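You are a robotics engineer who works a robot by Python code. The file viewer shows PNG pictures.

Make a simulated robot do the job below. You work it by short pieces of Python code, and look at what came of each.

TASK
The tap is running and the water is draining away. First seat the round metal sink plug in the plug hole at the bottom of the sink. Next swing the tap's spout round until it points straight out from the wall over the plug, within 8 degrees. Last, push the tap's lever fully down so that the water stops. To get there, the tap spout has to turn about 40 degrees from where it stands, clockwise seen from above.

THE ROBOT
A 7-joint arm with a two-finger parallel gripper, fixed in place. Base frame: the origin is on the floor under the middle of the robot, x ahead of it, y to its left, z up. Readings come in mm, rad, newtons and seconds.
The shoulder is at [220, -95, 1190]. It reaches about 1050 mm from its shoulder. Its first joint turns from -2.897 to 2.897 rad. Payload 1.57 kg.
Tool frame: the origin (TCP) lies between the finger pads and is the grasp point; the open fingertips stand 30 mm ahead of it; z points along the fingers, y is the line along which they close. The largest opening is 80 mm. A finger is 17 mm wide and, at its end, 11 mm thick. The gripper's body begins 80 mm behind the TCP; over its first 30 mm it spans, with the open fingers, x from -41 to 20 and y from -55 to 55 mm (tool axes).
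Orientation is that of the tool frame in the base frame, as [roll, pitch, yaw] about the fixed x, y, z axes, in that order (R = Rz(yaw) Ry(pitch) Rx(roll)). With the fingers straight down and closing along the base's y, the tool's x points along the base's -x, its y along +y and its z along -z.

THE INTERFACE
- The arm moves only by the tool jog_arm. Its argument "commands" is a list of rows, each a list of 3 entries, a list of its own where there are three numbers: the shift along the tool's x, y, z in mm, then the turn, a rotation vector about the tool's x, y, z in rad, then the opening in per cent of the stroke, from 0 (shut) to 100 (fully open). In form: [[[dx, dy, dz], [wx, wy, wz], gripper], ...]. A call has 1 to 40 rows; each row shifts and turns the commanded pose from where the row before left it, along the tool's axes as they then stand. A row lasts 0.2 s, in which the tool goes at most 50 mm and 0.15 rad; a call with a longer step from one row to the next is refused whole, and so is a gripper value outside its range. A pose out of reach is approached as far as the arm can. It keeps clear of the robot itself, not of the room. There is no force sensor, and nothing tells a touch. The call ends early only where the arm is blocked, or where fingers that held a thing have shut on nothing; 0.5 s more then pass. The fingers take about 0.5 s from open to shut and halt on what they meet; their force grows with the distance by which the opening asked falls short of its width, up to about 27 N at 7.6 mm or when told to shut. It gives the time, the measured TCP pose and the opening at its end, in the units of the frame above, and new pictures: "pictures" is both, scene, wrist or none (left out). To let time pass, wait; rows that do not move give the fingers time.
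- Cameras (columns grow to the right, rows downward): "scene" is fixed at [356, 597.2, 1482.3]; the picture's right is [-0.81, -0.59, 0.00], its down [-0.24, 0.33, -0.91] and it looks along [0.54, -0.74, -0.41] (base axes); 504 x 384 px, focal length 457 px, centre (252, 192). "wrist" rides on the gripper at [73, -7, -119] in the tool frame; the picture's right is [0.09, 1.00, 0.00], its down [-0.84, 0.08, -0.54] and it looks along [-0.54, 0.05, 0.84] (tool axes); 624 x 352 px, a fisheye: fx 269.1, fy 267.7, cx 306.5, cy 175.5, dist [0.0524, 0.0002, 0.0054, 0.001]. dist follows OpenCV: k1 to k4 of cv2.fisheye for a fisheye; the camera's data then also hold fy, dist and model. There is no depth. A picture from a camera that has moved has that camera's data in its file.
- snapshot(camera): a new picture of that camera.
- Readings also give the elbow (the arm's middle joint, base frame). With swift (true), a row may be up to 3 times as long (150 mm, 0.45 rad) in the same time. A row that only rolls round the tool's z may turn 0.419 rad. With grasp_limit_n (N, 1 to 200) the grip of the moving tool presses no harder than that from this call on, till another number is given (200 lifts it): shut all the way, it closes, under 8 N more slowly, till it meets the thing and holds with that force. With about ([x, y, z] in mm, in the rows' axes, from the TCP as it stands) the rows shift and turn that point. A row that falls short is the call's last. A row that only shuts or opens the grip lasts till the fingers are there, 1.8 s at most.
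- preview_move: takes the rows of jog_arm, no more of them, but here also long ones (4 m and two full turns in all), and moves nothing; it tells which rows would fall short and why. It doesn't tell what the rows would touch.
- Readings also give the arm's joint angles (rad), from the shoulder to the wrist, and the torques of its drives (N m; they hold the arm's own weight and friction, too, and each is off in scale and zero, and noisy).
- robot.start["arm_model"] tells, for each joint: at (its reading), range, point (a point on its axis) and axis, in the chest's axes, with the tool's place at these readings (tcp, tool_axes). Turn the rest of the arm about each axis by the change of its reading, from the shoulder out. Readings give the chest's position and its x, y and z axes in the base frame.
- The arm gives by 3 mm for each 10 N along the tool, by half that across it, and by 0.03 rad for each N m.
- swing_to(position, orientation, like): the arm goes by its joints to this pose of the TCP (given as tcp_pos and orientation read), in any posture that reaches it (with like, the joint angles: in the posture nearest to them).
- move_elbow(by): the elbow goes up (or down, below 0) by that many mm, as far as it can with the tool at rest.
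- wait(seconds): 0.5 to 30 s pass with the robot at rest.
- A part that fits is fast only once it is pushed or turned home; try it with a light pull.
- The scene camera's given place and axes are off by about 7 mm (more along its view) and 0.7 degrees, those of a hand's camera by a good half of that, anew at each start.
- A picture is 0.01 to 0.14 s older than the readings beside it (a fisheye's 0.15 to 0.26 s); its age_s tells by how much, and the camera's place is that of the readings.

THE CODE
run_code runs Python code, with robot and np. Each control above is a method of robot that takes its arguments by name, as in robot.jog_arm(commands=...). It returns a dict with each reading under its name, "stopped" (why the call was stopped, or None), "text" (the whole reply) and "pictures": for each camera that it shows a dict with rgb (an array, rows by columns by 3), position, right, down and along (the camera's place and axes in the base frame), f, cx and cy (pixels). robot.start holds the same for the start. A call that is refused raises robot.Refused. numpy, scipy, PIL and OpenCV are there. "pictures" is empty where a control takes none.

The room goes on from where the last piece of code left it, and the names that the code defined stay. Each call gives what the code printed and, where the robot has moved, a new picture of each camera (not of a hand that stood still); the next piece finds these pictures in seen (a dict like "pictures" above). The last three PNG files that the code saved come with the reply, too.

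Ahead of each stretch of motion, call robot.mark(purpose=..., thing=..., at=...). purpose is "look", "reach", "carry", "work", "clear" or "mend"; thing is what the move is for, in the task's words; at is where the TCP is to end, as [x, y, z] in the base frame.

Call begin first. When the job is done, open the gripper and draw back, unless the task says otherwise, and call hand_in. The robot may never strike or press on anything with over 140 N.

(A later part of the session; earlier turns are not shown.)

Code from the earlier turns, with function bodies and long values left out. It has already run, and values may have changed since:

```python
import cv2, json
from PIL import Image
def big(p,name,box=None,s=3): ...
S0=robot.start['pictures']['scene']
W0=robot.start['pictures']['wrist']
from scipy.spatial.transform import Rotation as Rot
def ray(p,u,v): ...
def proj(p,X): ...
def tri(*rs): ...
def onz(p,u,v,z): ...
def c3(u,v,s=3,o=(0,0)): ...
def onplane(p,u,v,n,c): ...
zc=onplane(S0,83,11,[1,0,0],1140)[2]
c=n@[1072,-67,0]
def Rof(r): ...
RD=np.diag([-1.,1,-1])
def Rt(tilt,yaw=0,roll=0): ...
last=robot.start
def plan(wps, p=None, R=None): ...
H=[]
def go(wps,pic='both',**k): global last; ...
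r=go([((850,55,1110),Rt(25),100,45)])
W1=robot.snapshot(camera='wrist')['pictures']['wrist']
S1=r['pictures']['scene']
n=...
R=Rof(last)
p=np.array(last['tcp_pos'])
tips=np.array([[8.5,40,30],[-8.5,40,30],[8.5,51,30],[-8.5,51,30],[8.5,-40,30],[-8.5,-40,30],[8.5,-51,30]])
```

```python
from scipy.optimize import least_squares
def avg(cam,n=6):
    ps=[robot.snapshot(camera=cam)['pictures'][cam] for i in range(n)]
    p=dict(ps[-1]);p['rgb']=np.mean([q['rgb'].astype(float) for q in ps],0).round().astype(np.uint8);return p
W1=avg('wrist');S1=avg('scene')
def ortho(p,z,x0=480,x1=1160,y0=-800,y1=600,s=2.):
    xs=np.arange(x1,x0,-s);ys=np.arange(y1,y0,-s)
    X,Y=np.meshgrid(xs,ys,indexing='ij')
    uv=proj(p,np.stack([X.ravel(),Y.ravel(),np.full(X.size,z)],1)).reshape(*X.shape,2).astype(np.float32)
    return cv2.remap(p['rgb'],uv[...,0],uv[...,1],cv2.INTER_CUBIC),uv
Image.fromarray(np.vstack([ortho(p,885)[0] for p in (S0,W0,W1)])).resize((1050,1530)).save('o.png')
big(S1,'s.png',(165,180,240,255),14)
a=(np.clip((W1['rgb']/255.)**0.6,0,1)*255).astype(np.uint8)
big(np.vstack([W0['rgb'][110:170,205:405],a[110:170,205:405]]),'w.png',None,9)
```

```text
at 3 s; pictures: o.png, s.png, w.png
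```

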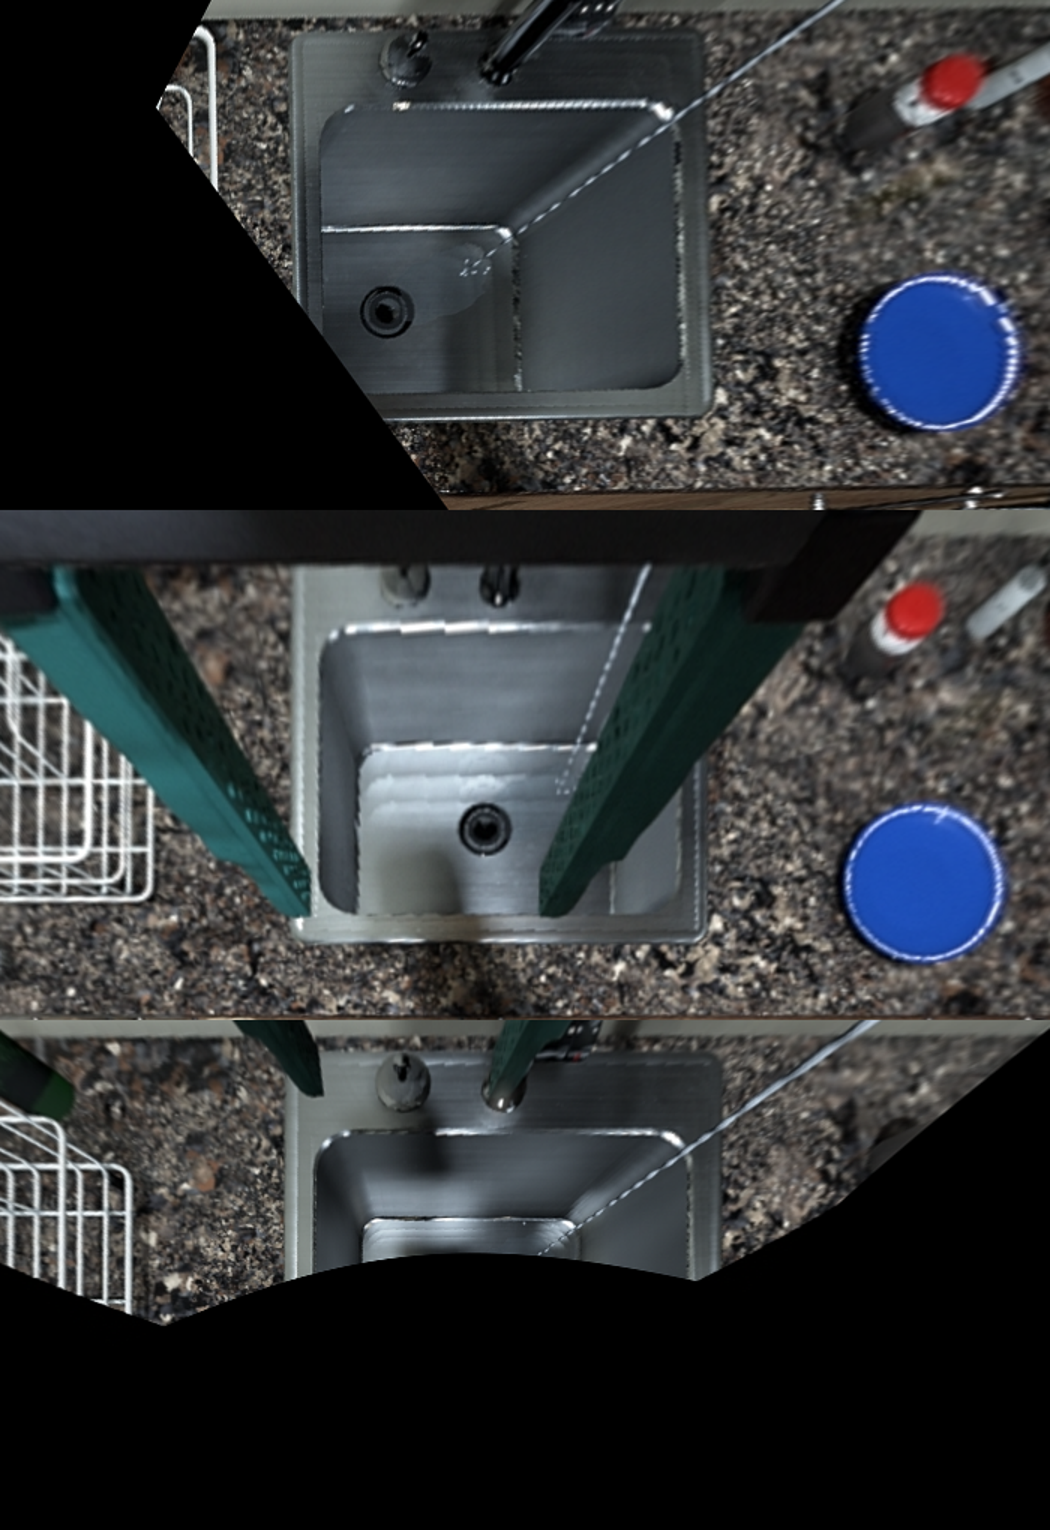

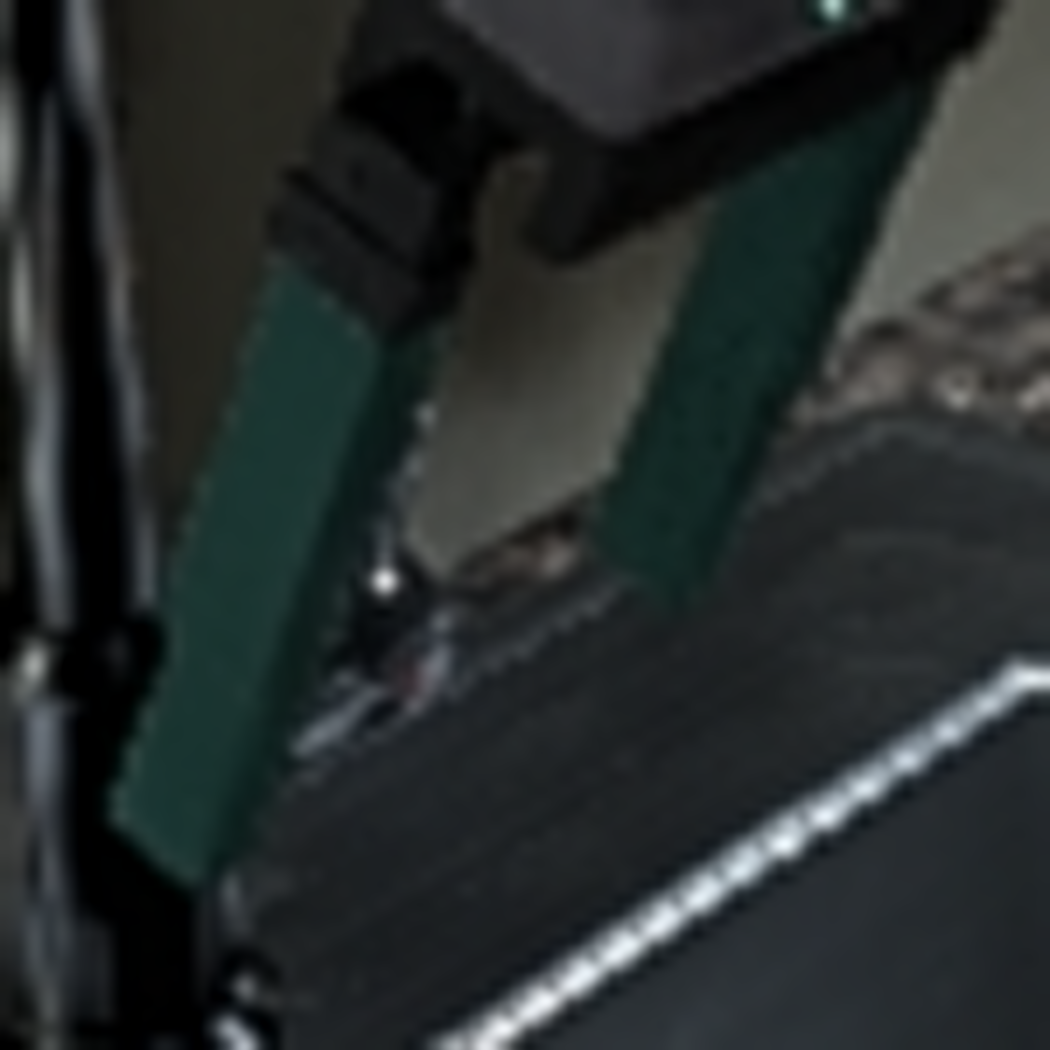

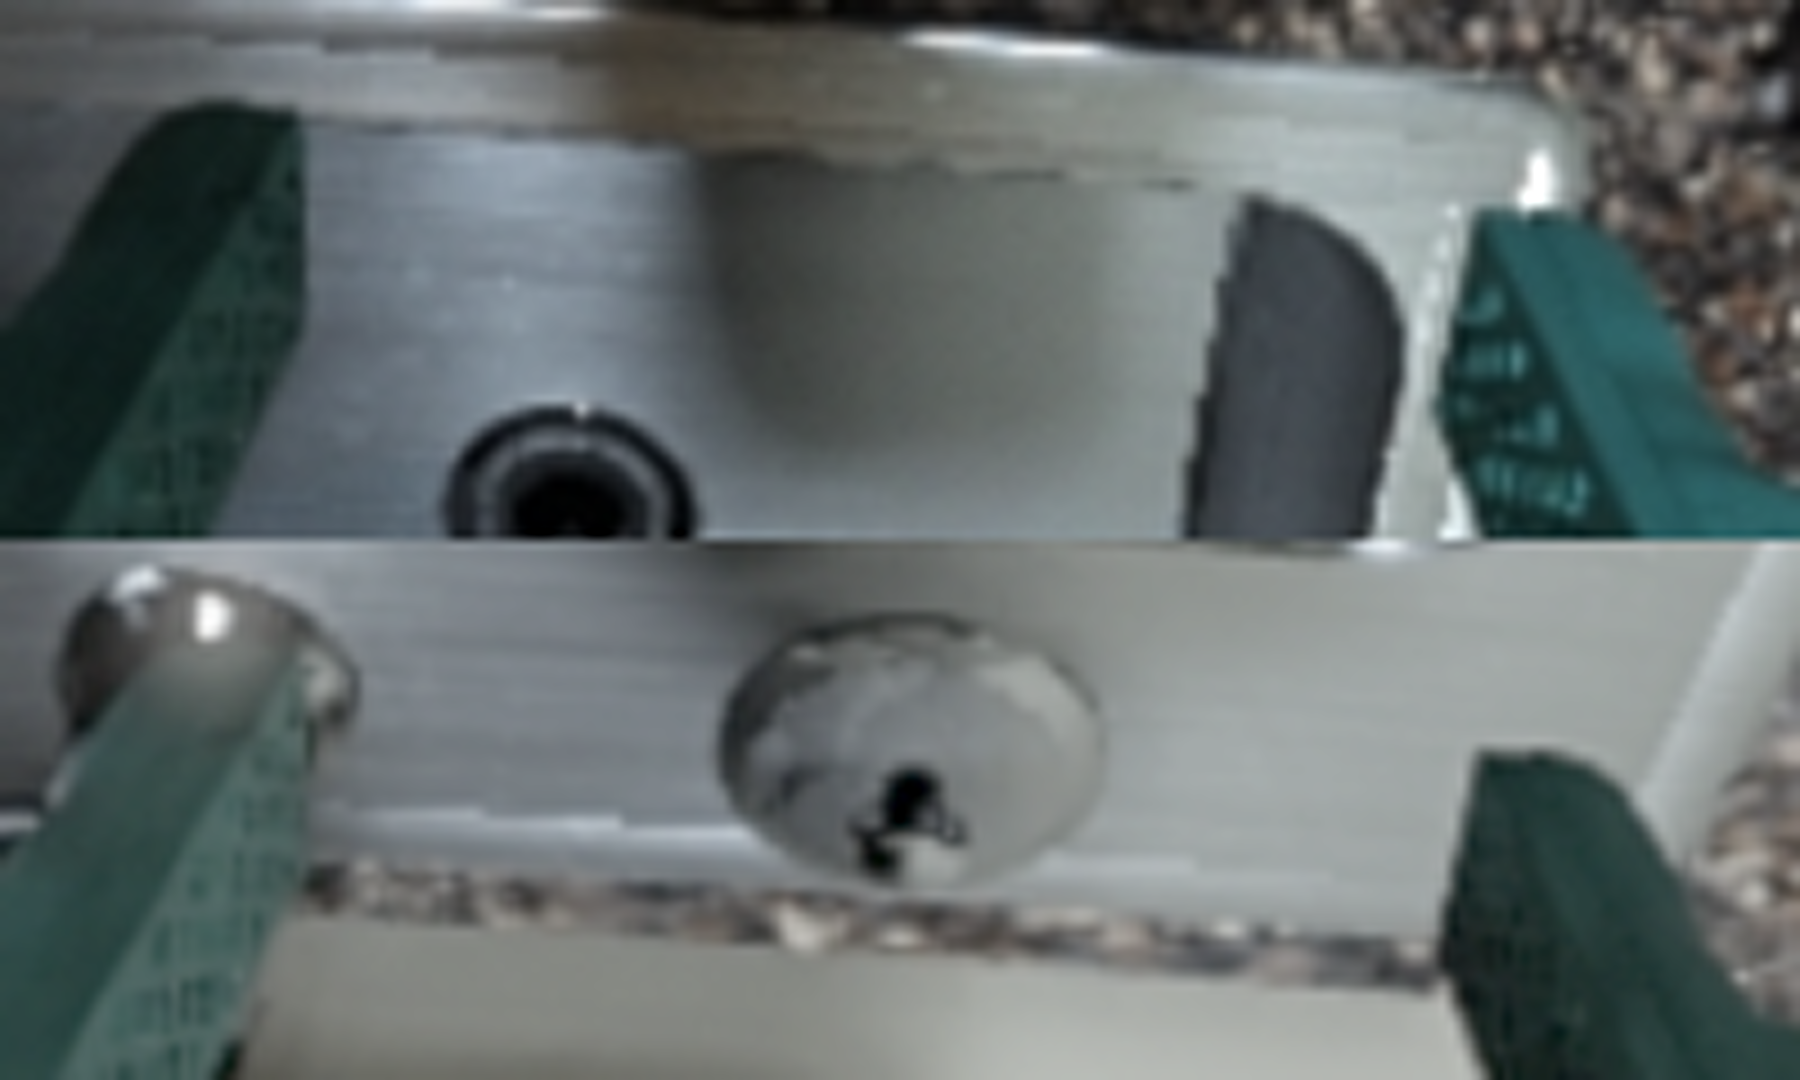

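```python
def corr(p,x):
    q=dict(p);C=np.stack([p['right'],p['down'],p['along']],1)
    q['position']=p['position']+C@x[:3];C=C@Rot.from_rotvec(x[3:6]).as_matrix()
    q['right'],q['down'],q['along']=C.T;return q
def ongranite(x,y): return 520<x<1120 and (y>235 or y<-375 or x<580)
def wmask(p):
    m=np.ones(p['rgb'].shape[:2],np.uint8)
    if p.get('model')=='fisheye':
        r=p['rgb'].astype(int);g=((r[...,1]-r[...,0])>14).astype(np.uint8)
        g=cv2.morphologyEx(g,cv2.MORPH_OPEN,np.ones((3,3)))
        m[cv2.dilate(g,np.ones((7,7)))>0]=0;m[228:,105:485]=0
    return m
def match(a,b,z,half=12,srch=12,thr=.72,s=2.):
    (A,ua),(B,ub)=ortho(a,z,s=s),ortho(b,z,s=s)
    ma=cv2.remap(wmask(a),ua[...,0],ua[...,1],cv2.INTER_NEAREST);mb=cv2.remap(wmask(b),ub[...,0],ub[...,1],cv2.INTER_NEAREST)
    f=lambda I:(lambda g:cv2.GaussianBlur(g,(0,0),1.2)-cv2.GaussianBlur(g,(0,0),6))(cv2.cvtColor(I,cv2.COLOR_RGB2GRAY).astype(np.float32))
    A=f(A);B=f(B);out=[]
    for i in range(half+srch,A.shape[0]-half-srch,9):
        for j in range(half+srch,A.shape[1]-half-srch,9):
            x=1160-s*i;y=600-s*j
            if not ongranite(x,y) or y<-500 or (y>375 and x<1050):continue
            if not(ma[i-half:i+half+1,j-half:j+half+1].all() and mb[i-half:i+half+1,j-half:j+half+1].all()):continue
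            r=cv2.matchTemplate(B[i-half-srch:i+half+srch+1,j-half-srch:j+half+srch+1],A[i-half:i+half+1,j-half:j+half+1],cv2.TM_CCOEFF_NORMED)
            k,l=np.unravel_index(r.argmax(),r.shape)
            if r.max()<thr or k in(0,2*srch) or l in(0,2*srch):continue
            dk=k-srch+.5*(r[k-1,l]-r[k+1,l])/(r[k-1,l]-2*r[k,l]+r[k+1,l]);dl=l-srch+.5*(r[k,l-1]-r[k,l+1])/(r[k,l-1]-2*r[k,l]+r[k,l+1])
            out.append((proj(a,[x,y,z])[0],proj(b,[x-s*dk,y-s*dl,z])[0],(x,y,-s*dk,-s*dl,r.max())))
    return out
V={'S':S0,'W0':W0,'W1':W1}
M={}
for a,b in [('S','W0'),('S','W1'),('W0','W1')]:
    M[a,b]=match(V[a],V[b],892);print(a,b,len(M[a,b]));print(np.array([m[2] for m in M[a,b]])[::12].round(1))
def rays(p,uv):
    uv=np.array(uv,float)
    if p.get('model')=='fisheye':
        K=np.array([[p['f'],0,p['cx']],[0,p['fy'],p['cy']],[0,0,1.]]);n=cv2.fisheye.undistortPoints(uv[None].copy(),K,np.array(p['dist'],float))[0]
    else: n=(uv-[p['cx'],p['cy']])/p['f']
    return n[:,:1]*p['right']+n[:,1:]*p['down']+p['along']
def tw(r,t): return np.array(r['tcp_pos'])+np.array(t)@Rof(r).T
known=[]
for t,uv in [((8.5,-40,30),(298,108)),((-8.5,-40,30),(306,325)),((8.5,40,30),(1478,212)),((-8.5,40,30),(1436,412))]: known.append(('W0',tw(robot.start,t),c3(*uv,9,(205,110)),1.5))
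for t,uv in [((8.5,51,30),(195,888)),((-8.5,51,30),(105,815)),((8.5,-40,30),(675,612)),((-8.5,-40,30),(590,545))]: known.append(('S',tw(H[0],t),c3(*uv,14,(165,180)),1.5))
for t,uv in [((-8.5,51,30),(1301,473)),((8.5,51,30),(1345,481))]: known.append(('S',tw(robot.start,t),c3(*uv),2))
pts={'drain':[('S',c3(726,1328,5,(100,80))),('W0',c3(548,216,8,(200,140)))]}
def cams(x):
    C={};k=13
    for n,p in V.items():
        if n=='S':C[n]=corr(p,x[:6])
        else: C[n]=corr(corr(p,x[6:12]),x[k:k+6]);k+=6
    return C
def res(x):
    C=cams(x);r=[x[:3]/[5,5,9],x[3:6]/.01,x[6:9]/3,x[9:12]/.006,(x[13:].reshape(-1,6)/[.7,.7,.7,.002,.002,.002]).ravel()]
    for (a,b),m in M.items():
        if len(m)<3:continue
        d=rays(C[a],[q[0] for q in m]);X=C[a]['position']+d*((x[12]-C[a]['position'][2])/d[:,2:])
        d=rays(C[b],[q[1] for q in m]);Y=C[b]['position']+d*((x[12]-C[b]['position'][2])/d[:,2:])
        r.append((X-Y)[:,:2].ravel()/2.5)
    for n,X,uv,s in known:r.append((proj(C[n],X)[0]-uv)/s)
    for n,o in pts.items():
        X=trix(*[ray(C[c],*uv) for c,uv in o])
        for c,uv in o:r.append((proj(C[c],X)[0]-uv)/.7)
    return np.concatenate(r)
def trix(*rs):
    A=np.zeros((3,3));b=np.zeros(3)
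    for o,d in rs:
        Mx=np.eye(3)-np.outer(d,d);A+=Mx;b+=Mx@o
    return np.linalg.solve(A,b)
def ba():
    global X,C
    x0=np.zeros(13+6*(len(V)-1));x0[12]=892
    s=least_squares(res,x0,loss='soft_l1',x_scale='jac');X=s.x;C=cams(X)
    print('scene',X[:3],np.degrees(X[3:6]),'wrist',X[6:9],np.degrees(X[9:12]),'z',X[12],'rms',np.sqrt(np.mean(s.fun**2)))
    print('sd',np.sqrt(np.diag(np.linalg.inv(s.jac.T@s.jac)))[:13])
    print([ (proj(C[n],P)[0]-uv).round(1).tolist() for n,P,uv,_ in known])
    for n,o in pts.items():print(n,tri(*[ray(C[c],*uv) for c,uv in o]))
ba()
for n,a,b in [('plug',(398,828),(918,403)),('knob',(396,805),(917,430)),('tapbase',(522,764),(685,374)),('levertip',(592,565),(455,597)),('leverroot',(575,657),(537,459)),('outlet',(760,512),(104,548))]:
    print(n,tri(ray(C['S'],*c3(*a)),ray(C['W1'],*c3(*b))))
```

```text
S W0 152
[[ 968.  -492.   -21.7  -11.8    0.9]
 [ 878.  -438.   -22.4   -8.6    0.8]
 [ 842.  -456.   -22.5   -7.6    0.9]
 [ 806.  -456.   -22.7   -6.7    0.9]
 [ 770.  -438.   -22.6   -5.5    0.9]
 [ 698.  -384.   -22.1   -2.9    1. ]
 [ 644.  -402.   -22.6   -1.6    1. ]
 [ 572.   -24.   -16.1    2.2    0.9]
 [ 572.  -240.   -20.1    1.3    1. ]
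 [ 554.   -24.   -16.4    2.5    1. ]
 [ 554.  -240.   -20.     1.8    1. ]
 [ 536.   -60.   -17.3    2.4    0.9]
 [ 536.  -276.   -20.9    2.4    1. ]]
S W1 38
[[1112.   282.     1.7   -2.3    0.7]
 [1040.   246.    -2.    -2.3    1. ]
 [ 968.   246.    -4.7   -0.5    0.9]
 [ 896.  -384.   -17.8  -22.4    0.8]]
W0 W1 7
[[ 968.  -492.     6.2  -17.6    0.9]]
scene [ 3.553 -1.406 -0.738] [0.336 0.642 0.735] wrist [2.262 2.276 0.871] [-0.465  0.181 -0.064] z 908.7797486144817 rms 0.3992484274298165
sd [2.425 1.562 1.954 0.002 0.003 0.002 0.928 1.102 1.436 0.004 0.003 0.003 1.554]
[[0.8, 0.2], [0.7, 0.6], [-0.4, -0.7], [-1.0, 0.7], [0.4, 1.0], [0.1, 0.1], [-0.3, 0.6], [-0.6, -0.1], [0.0, -0.7], [1.0, -0.5]]
drain (array([837.8, -56.3, 737.3]), [0.2, 0.2])
plug (array([1048.8,   66.1,  915. ]), [0.6, 0.6])
knob (array([1047.1,   66.1,  935. ]), [0.1, 0.1])
tapbase (array([1045.4,  -57. ,  907.8]), [1.1, 1.1])
levertip (array([1016.8, -122. , 1062. ]), [0.5, 0.5])
leverroot (array([1032.8, -113.7,  980.3]), [1.3, 1.3])
outlet (array([ 899.4, -181. , 1113. ]), [0.1, 0.1])
at 3 s; pictures: none, as the robot has not moved
```

```python
R20=Rt(20);knob=np.array([1047,66,935.])
robot.mark(purpose='reach',thing='sink plug',at=(knob-22*R20[:,2]).tolist())
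r=go([(knob-85*R20[:,2],R20,60,35)],pic='none')
W2=avg('wrist');S2=avg('scene')
big(W2,'w.png');big(S2,'s.png',(90,170,230,310),8)
```

```text
6 rows; stopped: None
clock: 5.2
tcp_pos: [1015.2, 66.1, 1018.8]
orientation: [-3.136, 0.354, -3.141]
gripper_width: 47.7
joint angles: [-0.211, 0.983, 0.026, 1.136, -0.372, 0.792, 0.124]
joint torques: [0.09, -35.4, -0.43, -7.94, 0.01, -0.26, -0.08]
elbow: [595.6, -13.4, 1397.8]
joints allow a turn about the tool's z of: [3.665, -3.491]
chest position: [221.3, 0.2, 1189.9]
chest axes: [[1.0, 0.0, -0.0011], [0.0, 1.0, 0.0002], [0.0011, -0.0002, 1.0]]
at 5 s; pictures: scene, wrist, w.png, s.png
```

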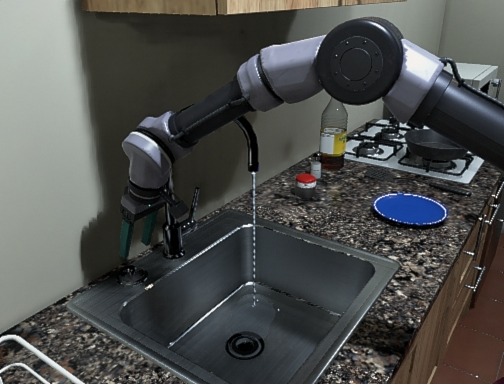

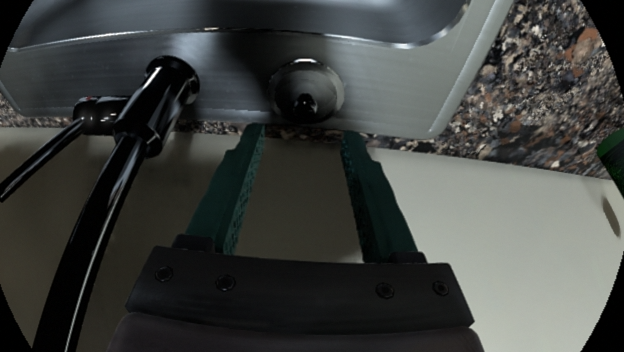

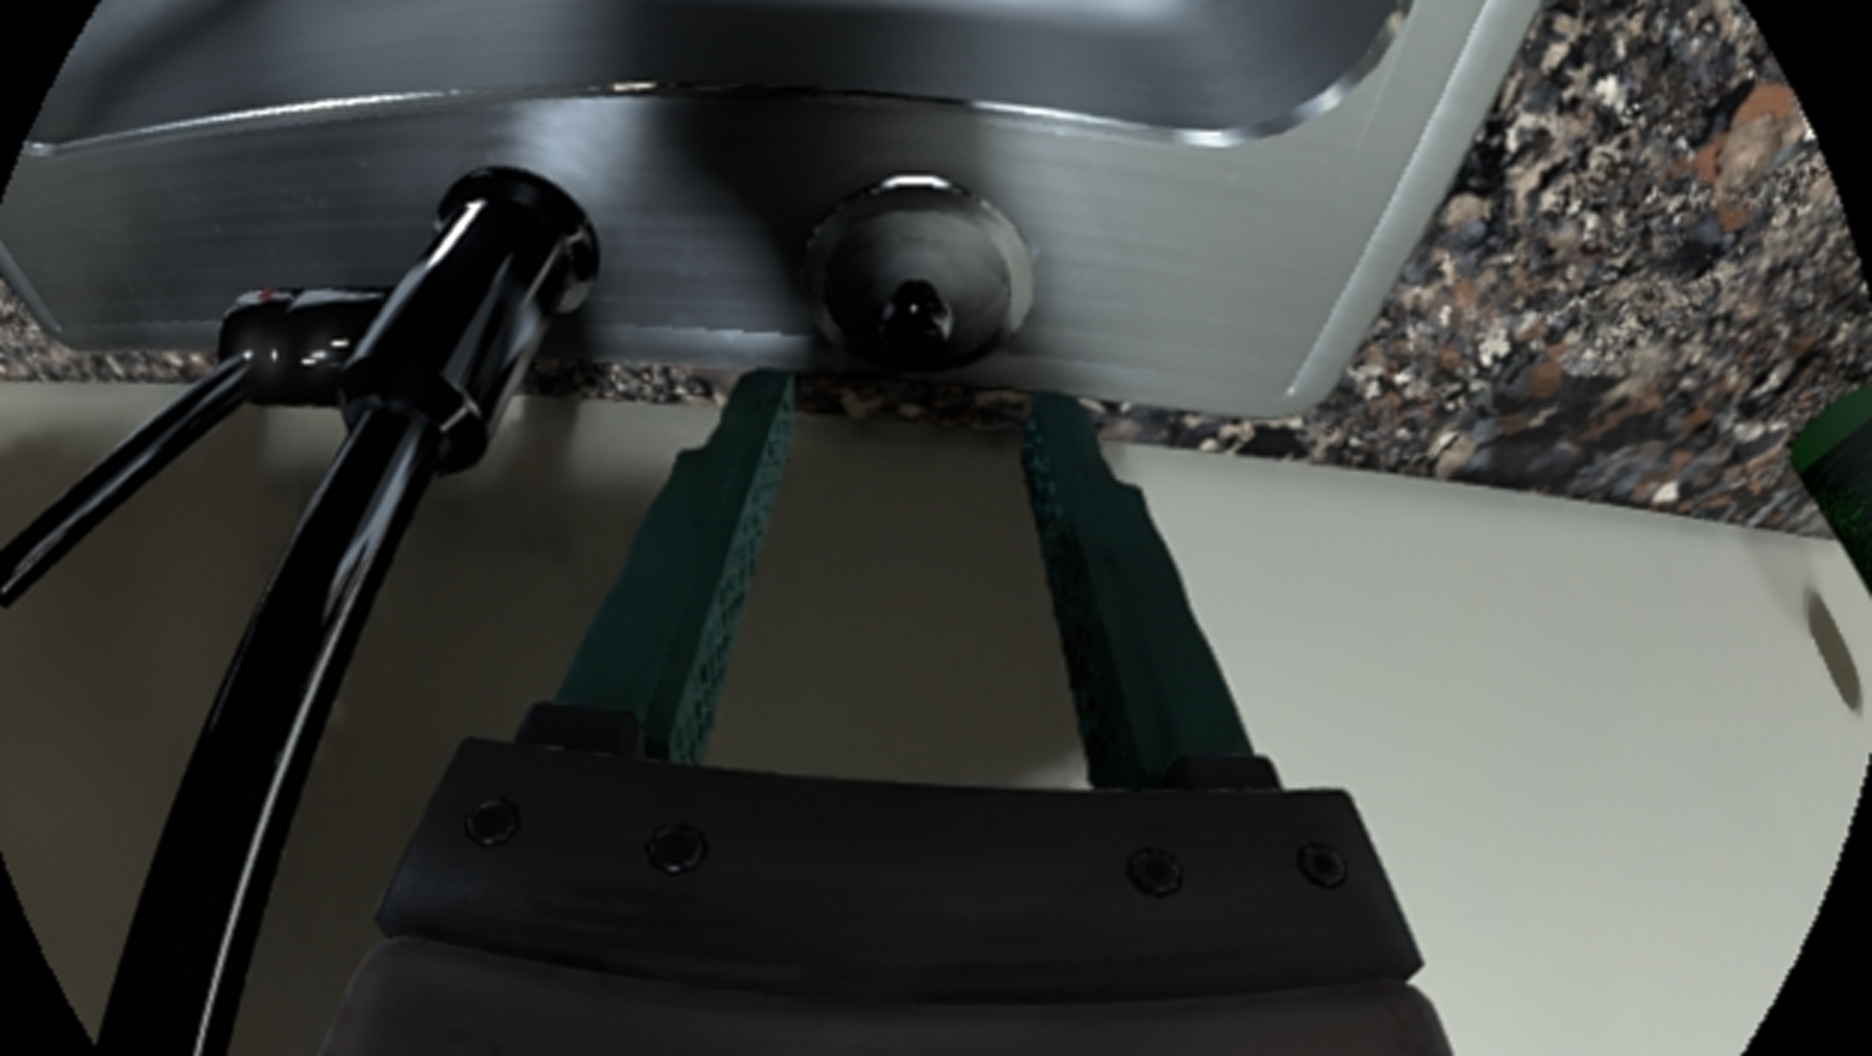

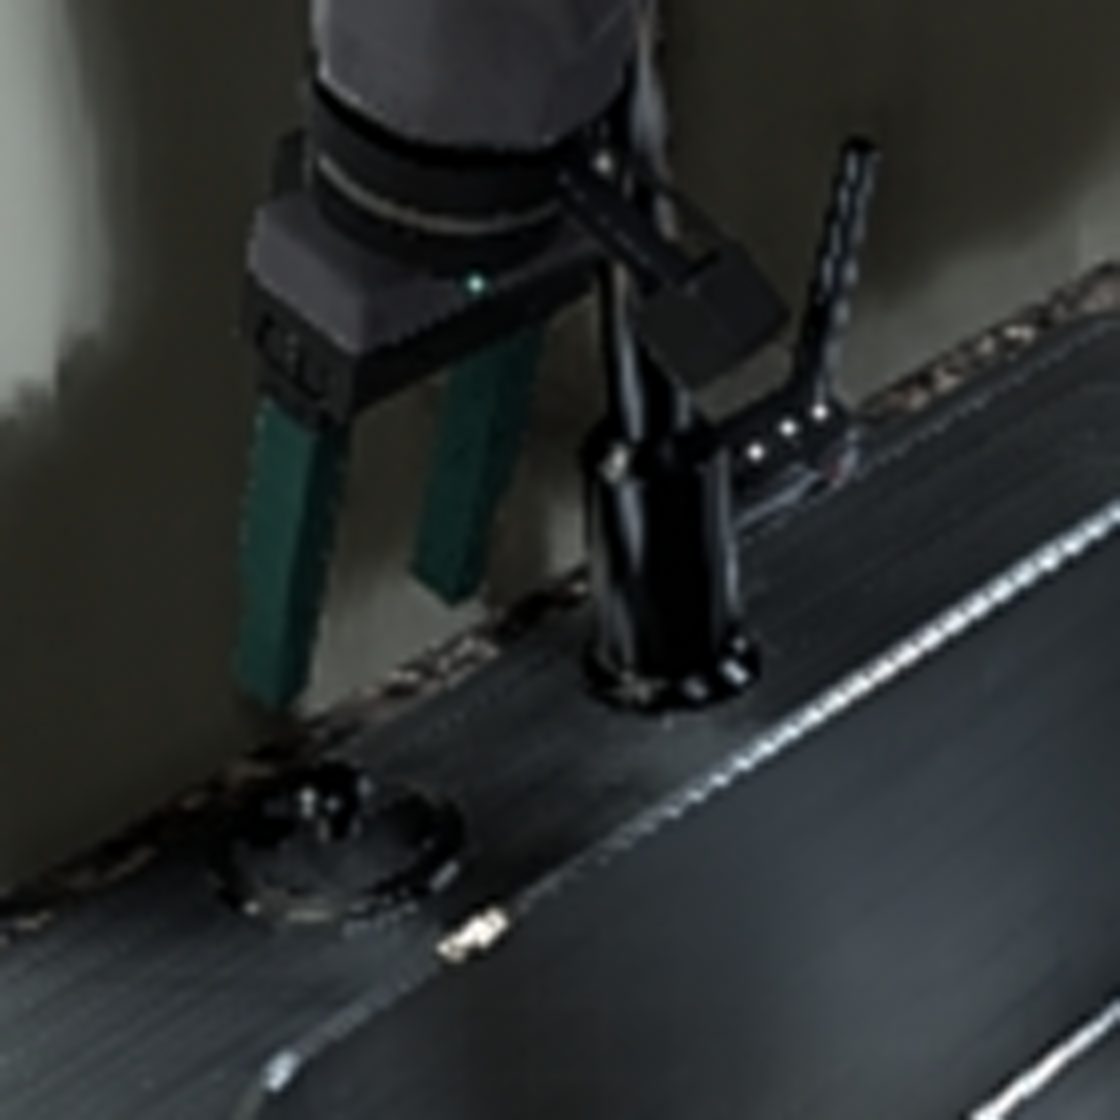

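```python
def gam(p,g=.55): return (np.clip((p['rgb']/255.)**g,0,1)*255).astype(np.uint8)
V['W2']=W2;C['W2']=corr(W2,X[6:12])
print(W2['position'],tw(last,[73,-7,-119]),W1['position'],tw(H[0],[73,-7,-119]),W0['position'],tw(robot.start,[73,-7,-119]))
for a,b in [('S','W0'),('S','W1'),('W0','W1'),('S','W2'),('W1','W2')]:
    M[a,b]=match(C[a],C[b],X[12],half=10,srch=5);print(a,b,len(M[a,b]))
for t,uv in [((8.5,-23.85,30),(455,604)),((-8.5,-23.85,30),(410,574)),((8.5,34.85,30),(275,712)),((-8.5,34.85,30),(233,683))]: known.append(('S',tw(last,t),c3(*uv,8,(90,170)),1.5))
pts['levertip']=[('S',c3(571,218,12,(150,170))),('W1',c3(170,797,8,(130,100)))]
pts['reddot']=[('S',c3(533,712,12,(150,170))),('W1',c3(420,314,8,(130,100))),('W2',c3(266,295))]
ba()
big(gam(W2),'w.png',(255,45,360,140),10);big(gam(S2),'s.png',(105,250,165,300),16)
```

```text
[ 903.8   59.1 1105.4] [ 905.466   59.701 1105.151] [ 731.5   48.  1188.5] [ 734.507   48.266 1185.927] [ 384.4   18.4 1457.7] [ 386.237   18.901 1456.884]
S W0 207
S W1 118
W0 W1 8
S W2 31
W1 W2 98
scene [ 3.992 -0.833  1.452] [0.35  0.684 0.714] wrist [2.19  3.164 0.815] [-0.285  0.221  0.006] z 910.1562682679282 rms 0.25671665597640736
sd [1.93  1.321 1.55  0.001 0.002 0.001 0.825 0.77  1.334 0.003 0.002 0.002 1.268]
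[[0.7, -0.2], [0.6, 0.3], [-0.6, -1.1], [-1.2, 0.3], [-0.4, 0.9], [-0.7, -0.0], [-1.0, 0.5], [-1.3, -0.2], [0.1, -1.2], [1.1, -1.0], [-0.2, 0.9], [-0.1, 0.0], [0.4, -0.1], [0.1, -1.4]]
drain (array([835.3, -55.4, 739.8]), [0.3, 0.3])
levertip (array([1013.8, -121.3, 1063.2]), [0.6, 0.6])
reddot (array([1024.6, -113.1,  957.3]), [0.7, 0.4, 0.4])
at 5 s; pictures: w.png, s.png
```

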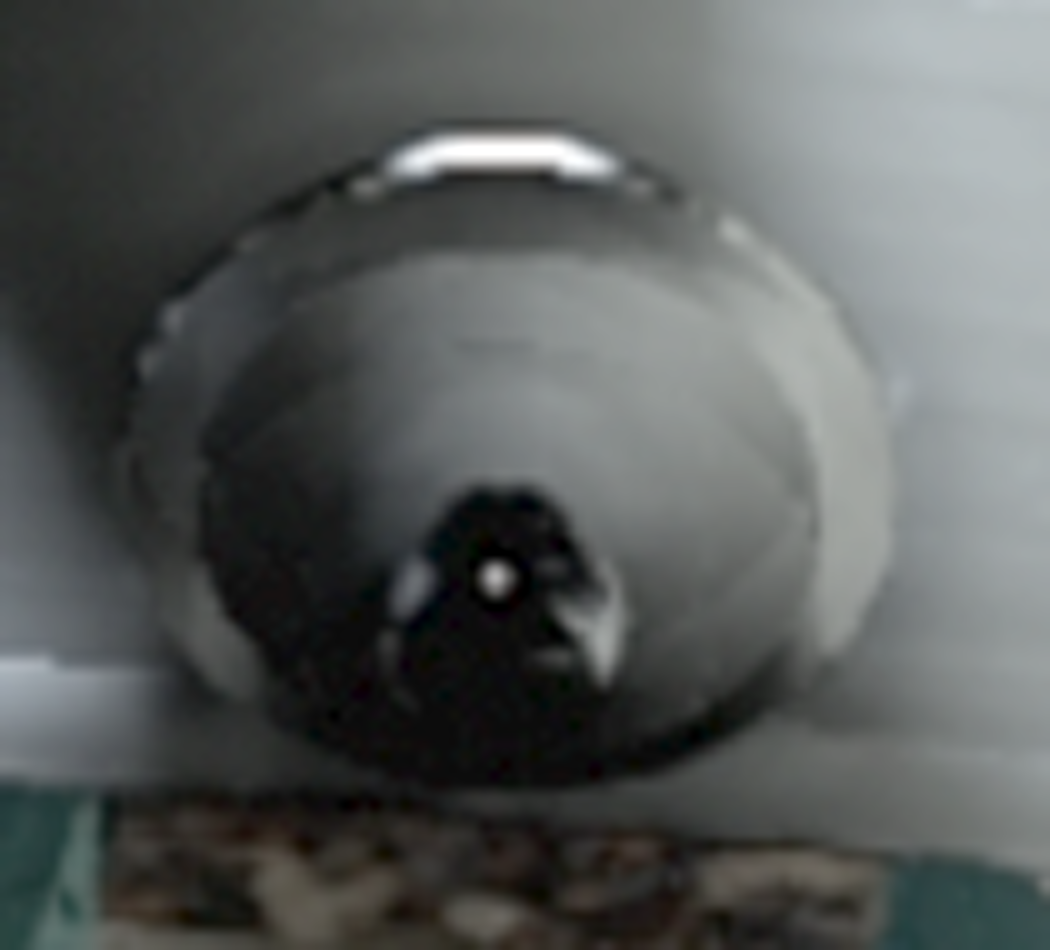

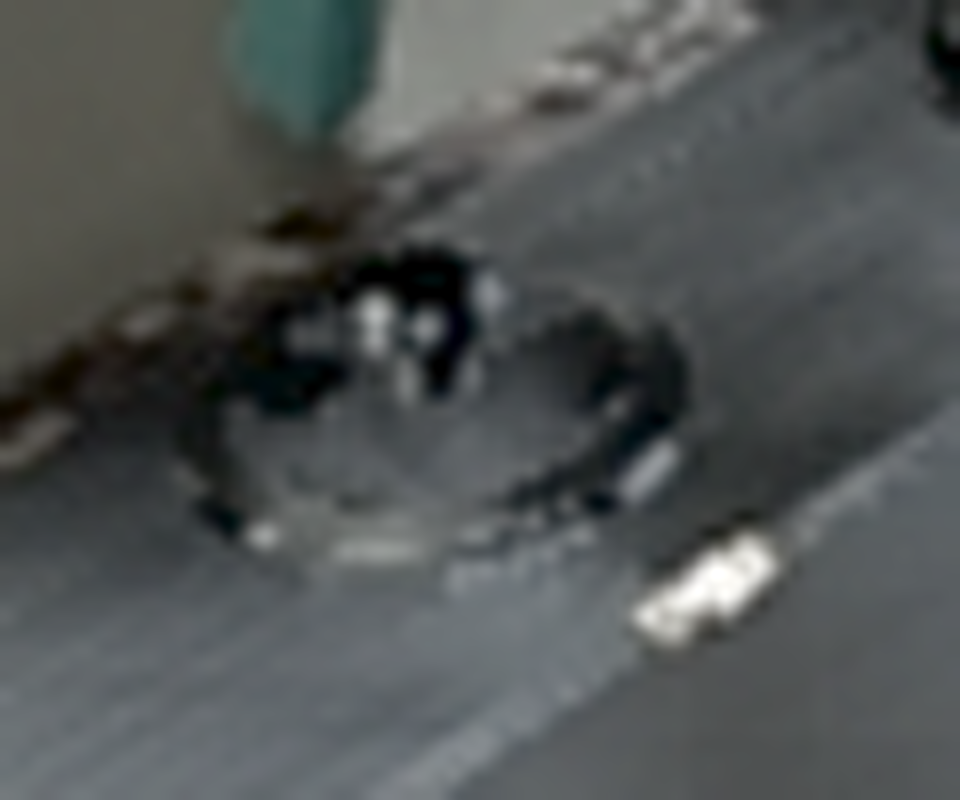

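```python
w2=lambda u,v:ray(C['W2'],*c3(u,v,10,(255,45)));s_=lambda u,v:ray(C['S'],*c3(u,v,16,(105,250)));w1=lambda u,v:ray(C['W1'],*c3(u,v-540,9,(205,110)))
print('knob',tri(w2(505,640),s_(428,298),w1(908,840)))
print('stem foot',tri(w2(505,530),s_(435,380),w1(912,790)))
print('disc',tri(w2(506,478),s_(435,425),w1(912,748)))
def circ(P):
    P=np.array(P);A=np.c_[2*P[:,:2],np.ones(len(P))];s=np.linalg.lstsq(A,(P[:,:2]**2).sum(1),rcond=None)[0];r=np.sqrt(s[2]+s[0]**2+s[1]**2);return s[:2].round(1),round(r,1),np.std(np.hypot(*(P[:,:2]-s[:2]).T)).round(2)
for z in (915,920,925):
    print(z,circ([onz(C['W2'],*c3(u,v,10,(255,45)),z) for u,v in [(500,130),(730,215),(870,380),(890,520),(830,675),(680,765),(500,790),(300,740),(170,630),(120,480),(170,315),(330,195)]]),
     circ([onz(C['W1'],*c3(u,v-540,9,(205,110)),z) for u,v in [(910,615),(1050,660),(1105,745),(1060,840),(910,885),(770,840),(718,740),(780,650)]]),
     circ([onz(C['S'],*c3(u,v,16,(105,250)),z) for u,v in [(178,430),(250,535),(400,562),(560,520),(680,440),(685,370),(590,295)]]))
print('knob dia',24.5/269*np.linalg.norm(C['W2']['position']-[1043,66,938]))
```

```text
knob (array([1045.5,   66.6,  935.3]), [0.9, 0.3, 0.6])
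stem foot (array([1045.4,   66.7,  922.6]), [0.6, 0.3, 0.7])
disc (array([1046.2,   66.5,  913.8]), [0.5, 1.0, 0.5])
915 (array([1047.2,   66.5]), np.float64(34.3), np.float64(0.85)) (array([1047.1,   66.5]), np.float64(34.3), np.float64(0.71)) (array([1047.7,   65.7]), np.float64(33.4), np.float64(0.81))
920 (array([1043.6,   66.4]), np.float64(33.4), np.float64(0.83)) (array([1041.4,   66.2]), np.float64(33.6), np.float64(0.69)) (array([1041.5,   70.4]), np.float64(33.1), np.float64(0.8))
925 (array([1039.9,   66.3]), np.float64(32.5), np.float64(0.81)) (array([1035.6,   65.8]), np.float64(33.0), np.float64(0.67)) (array([1035.5,   75.1]), np.float64(32.9), np.float64(0.78))
knob dia 19.779744972959513
at 5 s; pictures: none, as the robot has not moved
```

```python
knob=np.array([1046,66.5,935.5])
robot.mark(purpose='reach',thing='sink plug',at=(knob-22*R20[:,2]).tolist())
print(knob-22*R20[:,2])
r=go([(knob-40*R20[:,2],R20,50,25),(knob-22*R20[:,2],R20,50,10)],pic='none')
print('knob in tool',Rof(last).T@(knob-last['tcp_pos']))
W3=avg('wrist');S3=avg('scene')
big(gam(W3),'w.png',(220,70,390,210),6);big(gam(S3),'s.png',(95,220,175,300),10)
```

```text
[1038.476   66.5    956.173]
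4 rows; stopped: None
clock: 6.3
tcp_pos: [1039.1, 67.4, 953.7]
orientation: [3.139, 0.347, 3.141]
gripper_width: 40.0
joint angles: [-0.201, 1.133, 0.031, 0.998, -0.361, 0.784, 0.112]
joint torques: [-0.22, -38.63, -0.16, -7.45, 0.06, -0.44, -0.08]
elbow: [621.5, -12.6, 1338.1]
joints allow a turn about the tool's z of: [3.665, -3.316]
chest position: [221.4, 0.2, 1189.9]
chest axes: [[1.0, 0.0, -0.0012], [0.0, 1.0, 0.0002], [0.0012, -0.0002, 1.0]]
knob in tool [-0.3   -0.946 19.46 ]
at 6 s; pictures: scene, wrist, w.png, s.png
```

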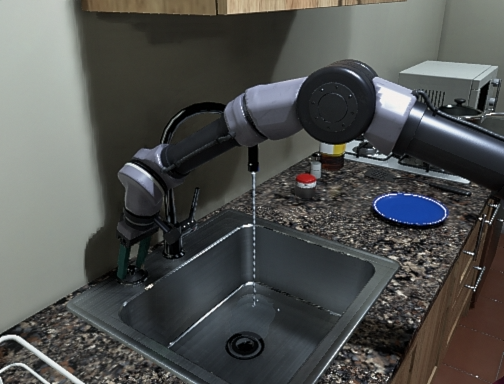

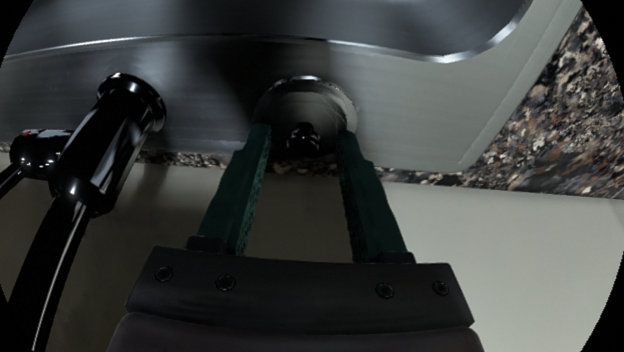

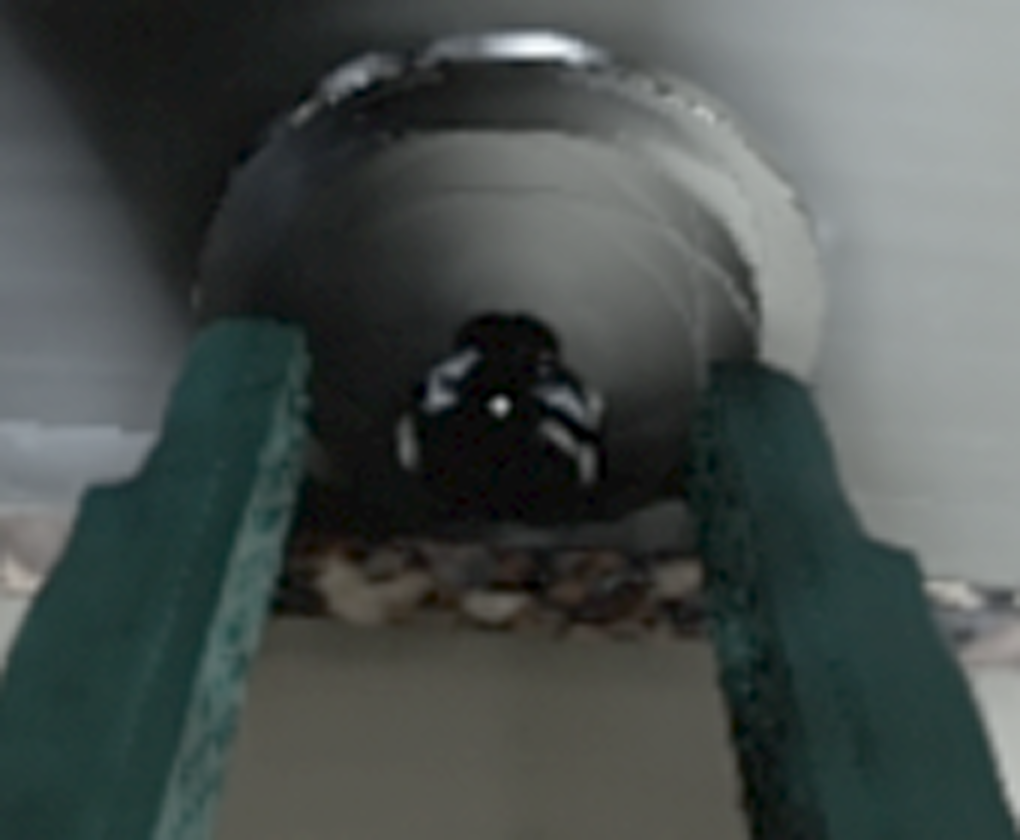

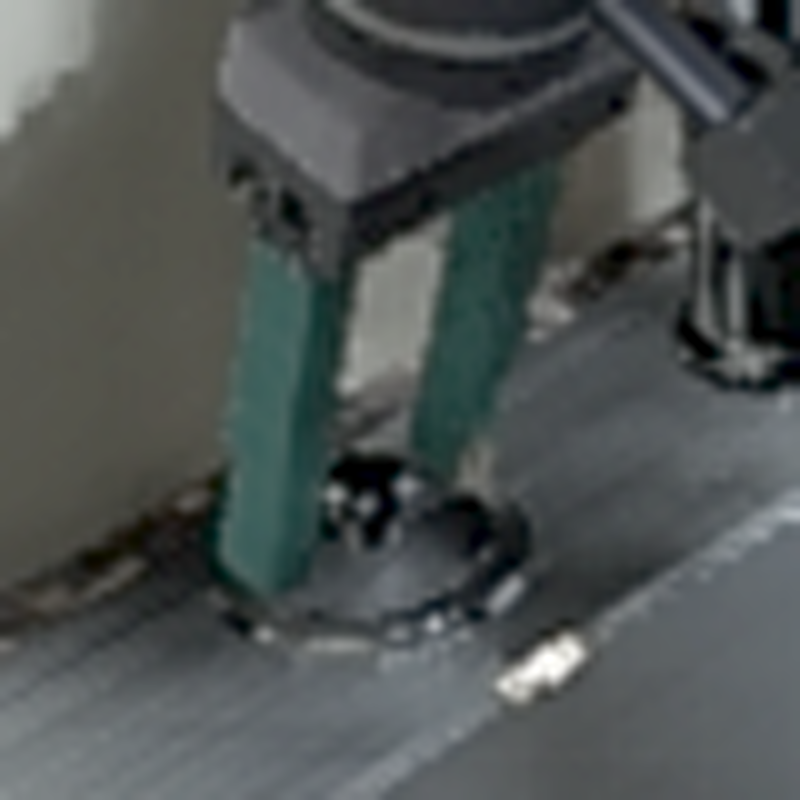

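```python
last=robot.jog_arm(commands=[[[0,0,0],[0,0,0],0]]);print(last['text'])
G=last;W4=avg('wrist')
if 12<last['gripper_width']<24:
    robot.mark(purpose='carry',thing='sink plug',at=[828,-55,778])
    r=go([((1030,66,990),R20,0,20),((960,30,995),R20,0,35),((870,-30,950),R20,0,35),((832,-55,885),R20,0,35),((828,-55,830),R20,0,25)],pic='none')
W5=avg('wrist');S5=avg('scene')
big(np.hstack([gam(W4)[20:200,220:390],gam(W5)[20:200,220:390]]),'w.png',None,5);big(gam(S5),'s.png',(200,280,300,380),10)
```

```text
clock: 7.1
tcp_pos: [1040.0, 66.7, 955.5]
orientation: [3.139, 0.347, 3.141]
gripper_width: 19.7
joint angles: [-0.201, 1.131, 0.031, 1.0, -0.361, 0.785, 0.112]
joint torques: [-0.05, -38.34, -0.66, -7.24, -0.02, -0.44, -0.03]
elbow: [621.5, -12.6, 1338.1]
joints allow a turn about the tool's z of: [3.665, -3.316]
chest position: [221.3, 0.2, 1189.9]
chest axes: [[1.0, 0.0, -0.0012], [0.0, 1.0, 0.0002], [0.0012, -0.0002, 1.0]]
15 rows; stopped: None
clock: 10.6
tcp_pos: [827.8, -55.9, 829.8]
orientation: [3.139, 0.347, 3.141]
gripper_width: 19.7
joint angles: [-0.113, 0.976, -0.051, 1.876, -0.188, -0.068, 0.318]
joint torques: [-0.19, -31.8, -1.38, -3.35, 0.08, -0.27, -0.07]
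elbow: [599.7, -53.6, 1401.1]
joints allow a turn about the tool's z of: [4.363, -5.76]
chest position: [221.2, -0.1, 1189.9]
chest axes: [[1.0, -0.0001, -0.0011], [0.0001, 1.0, 0.0004], [0.0011, -0.0004, 1.0]]
at 11 s; pictures: scene, wrist, w.png, s.png
```

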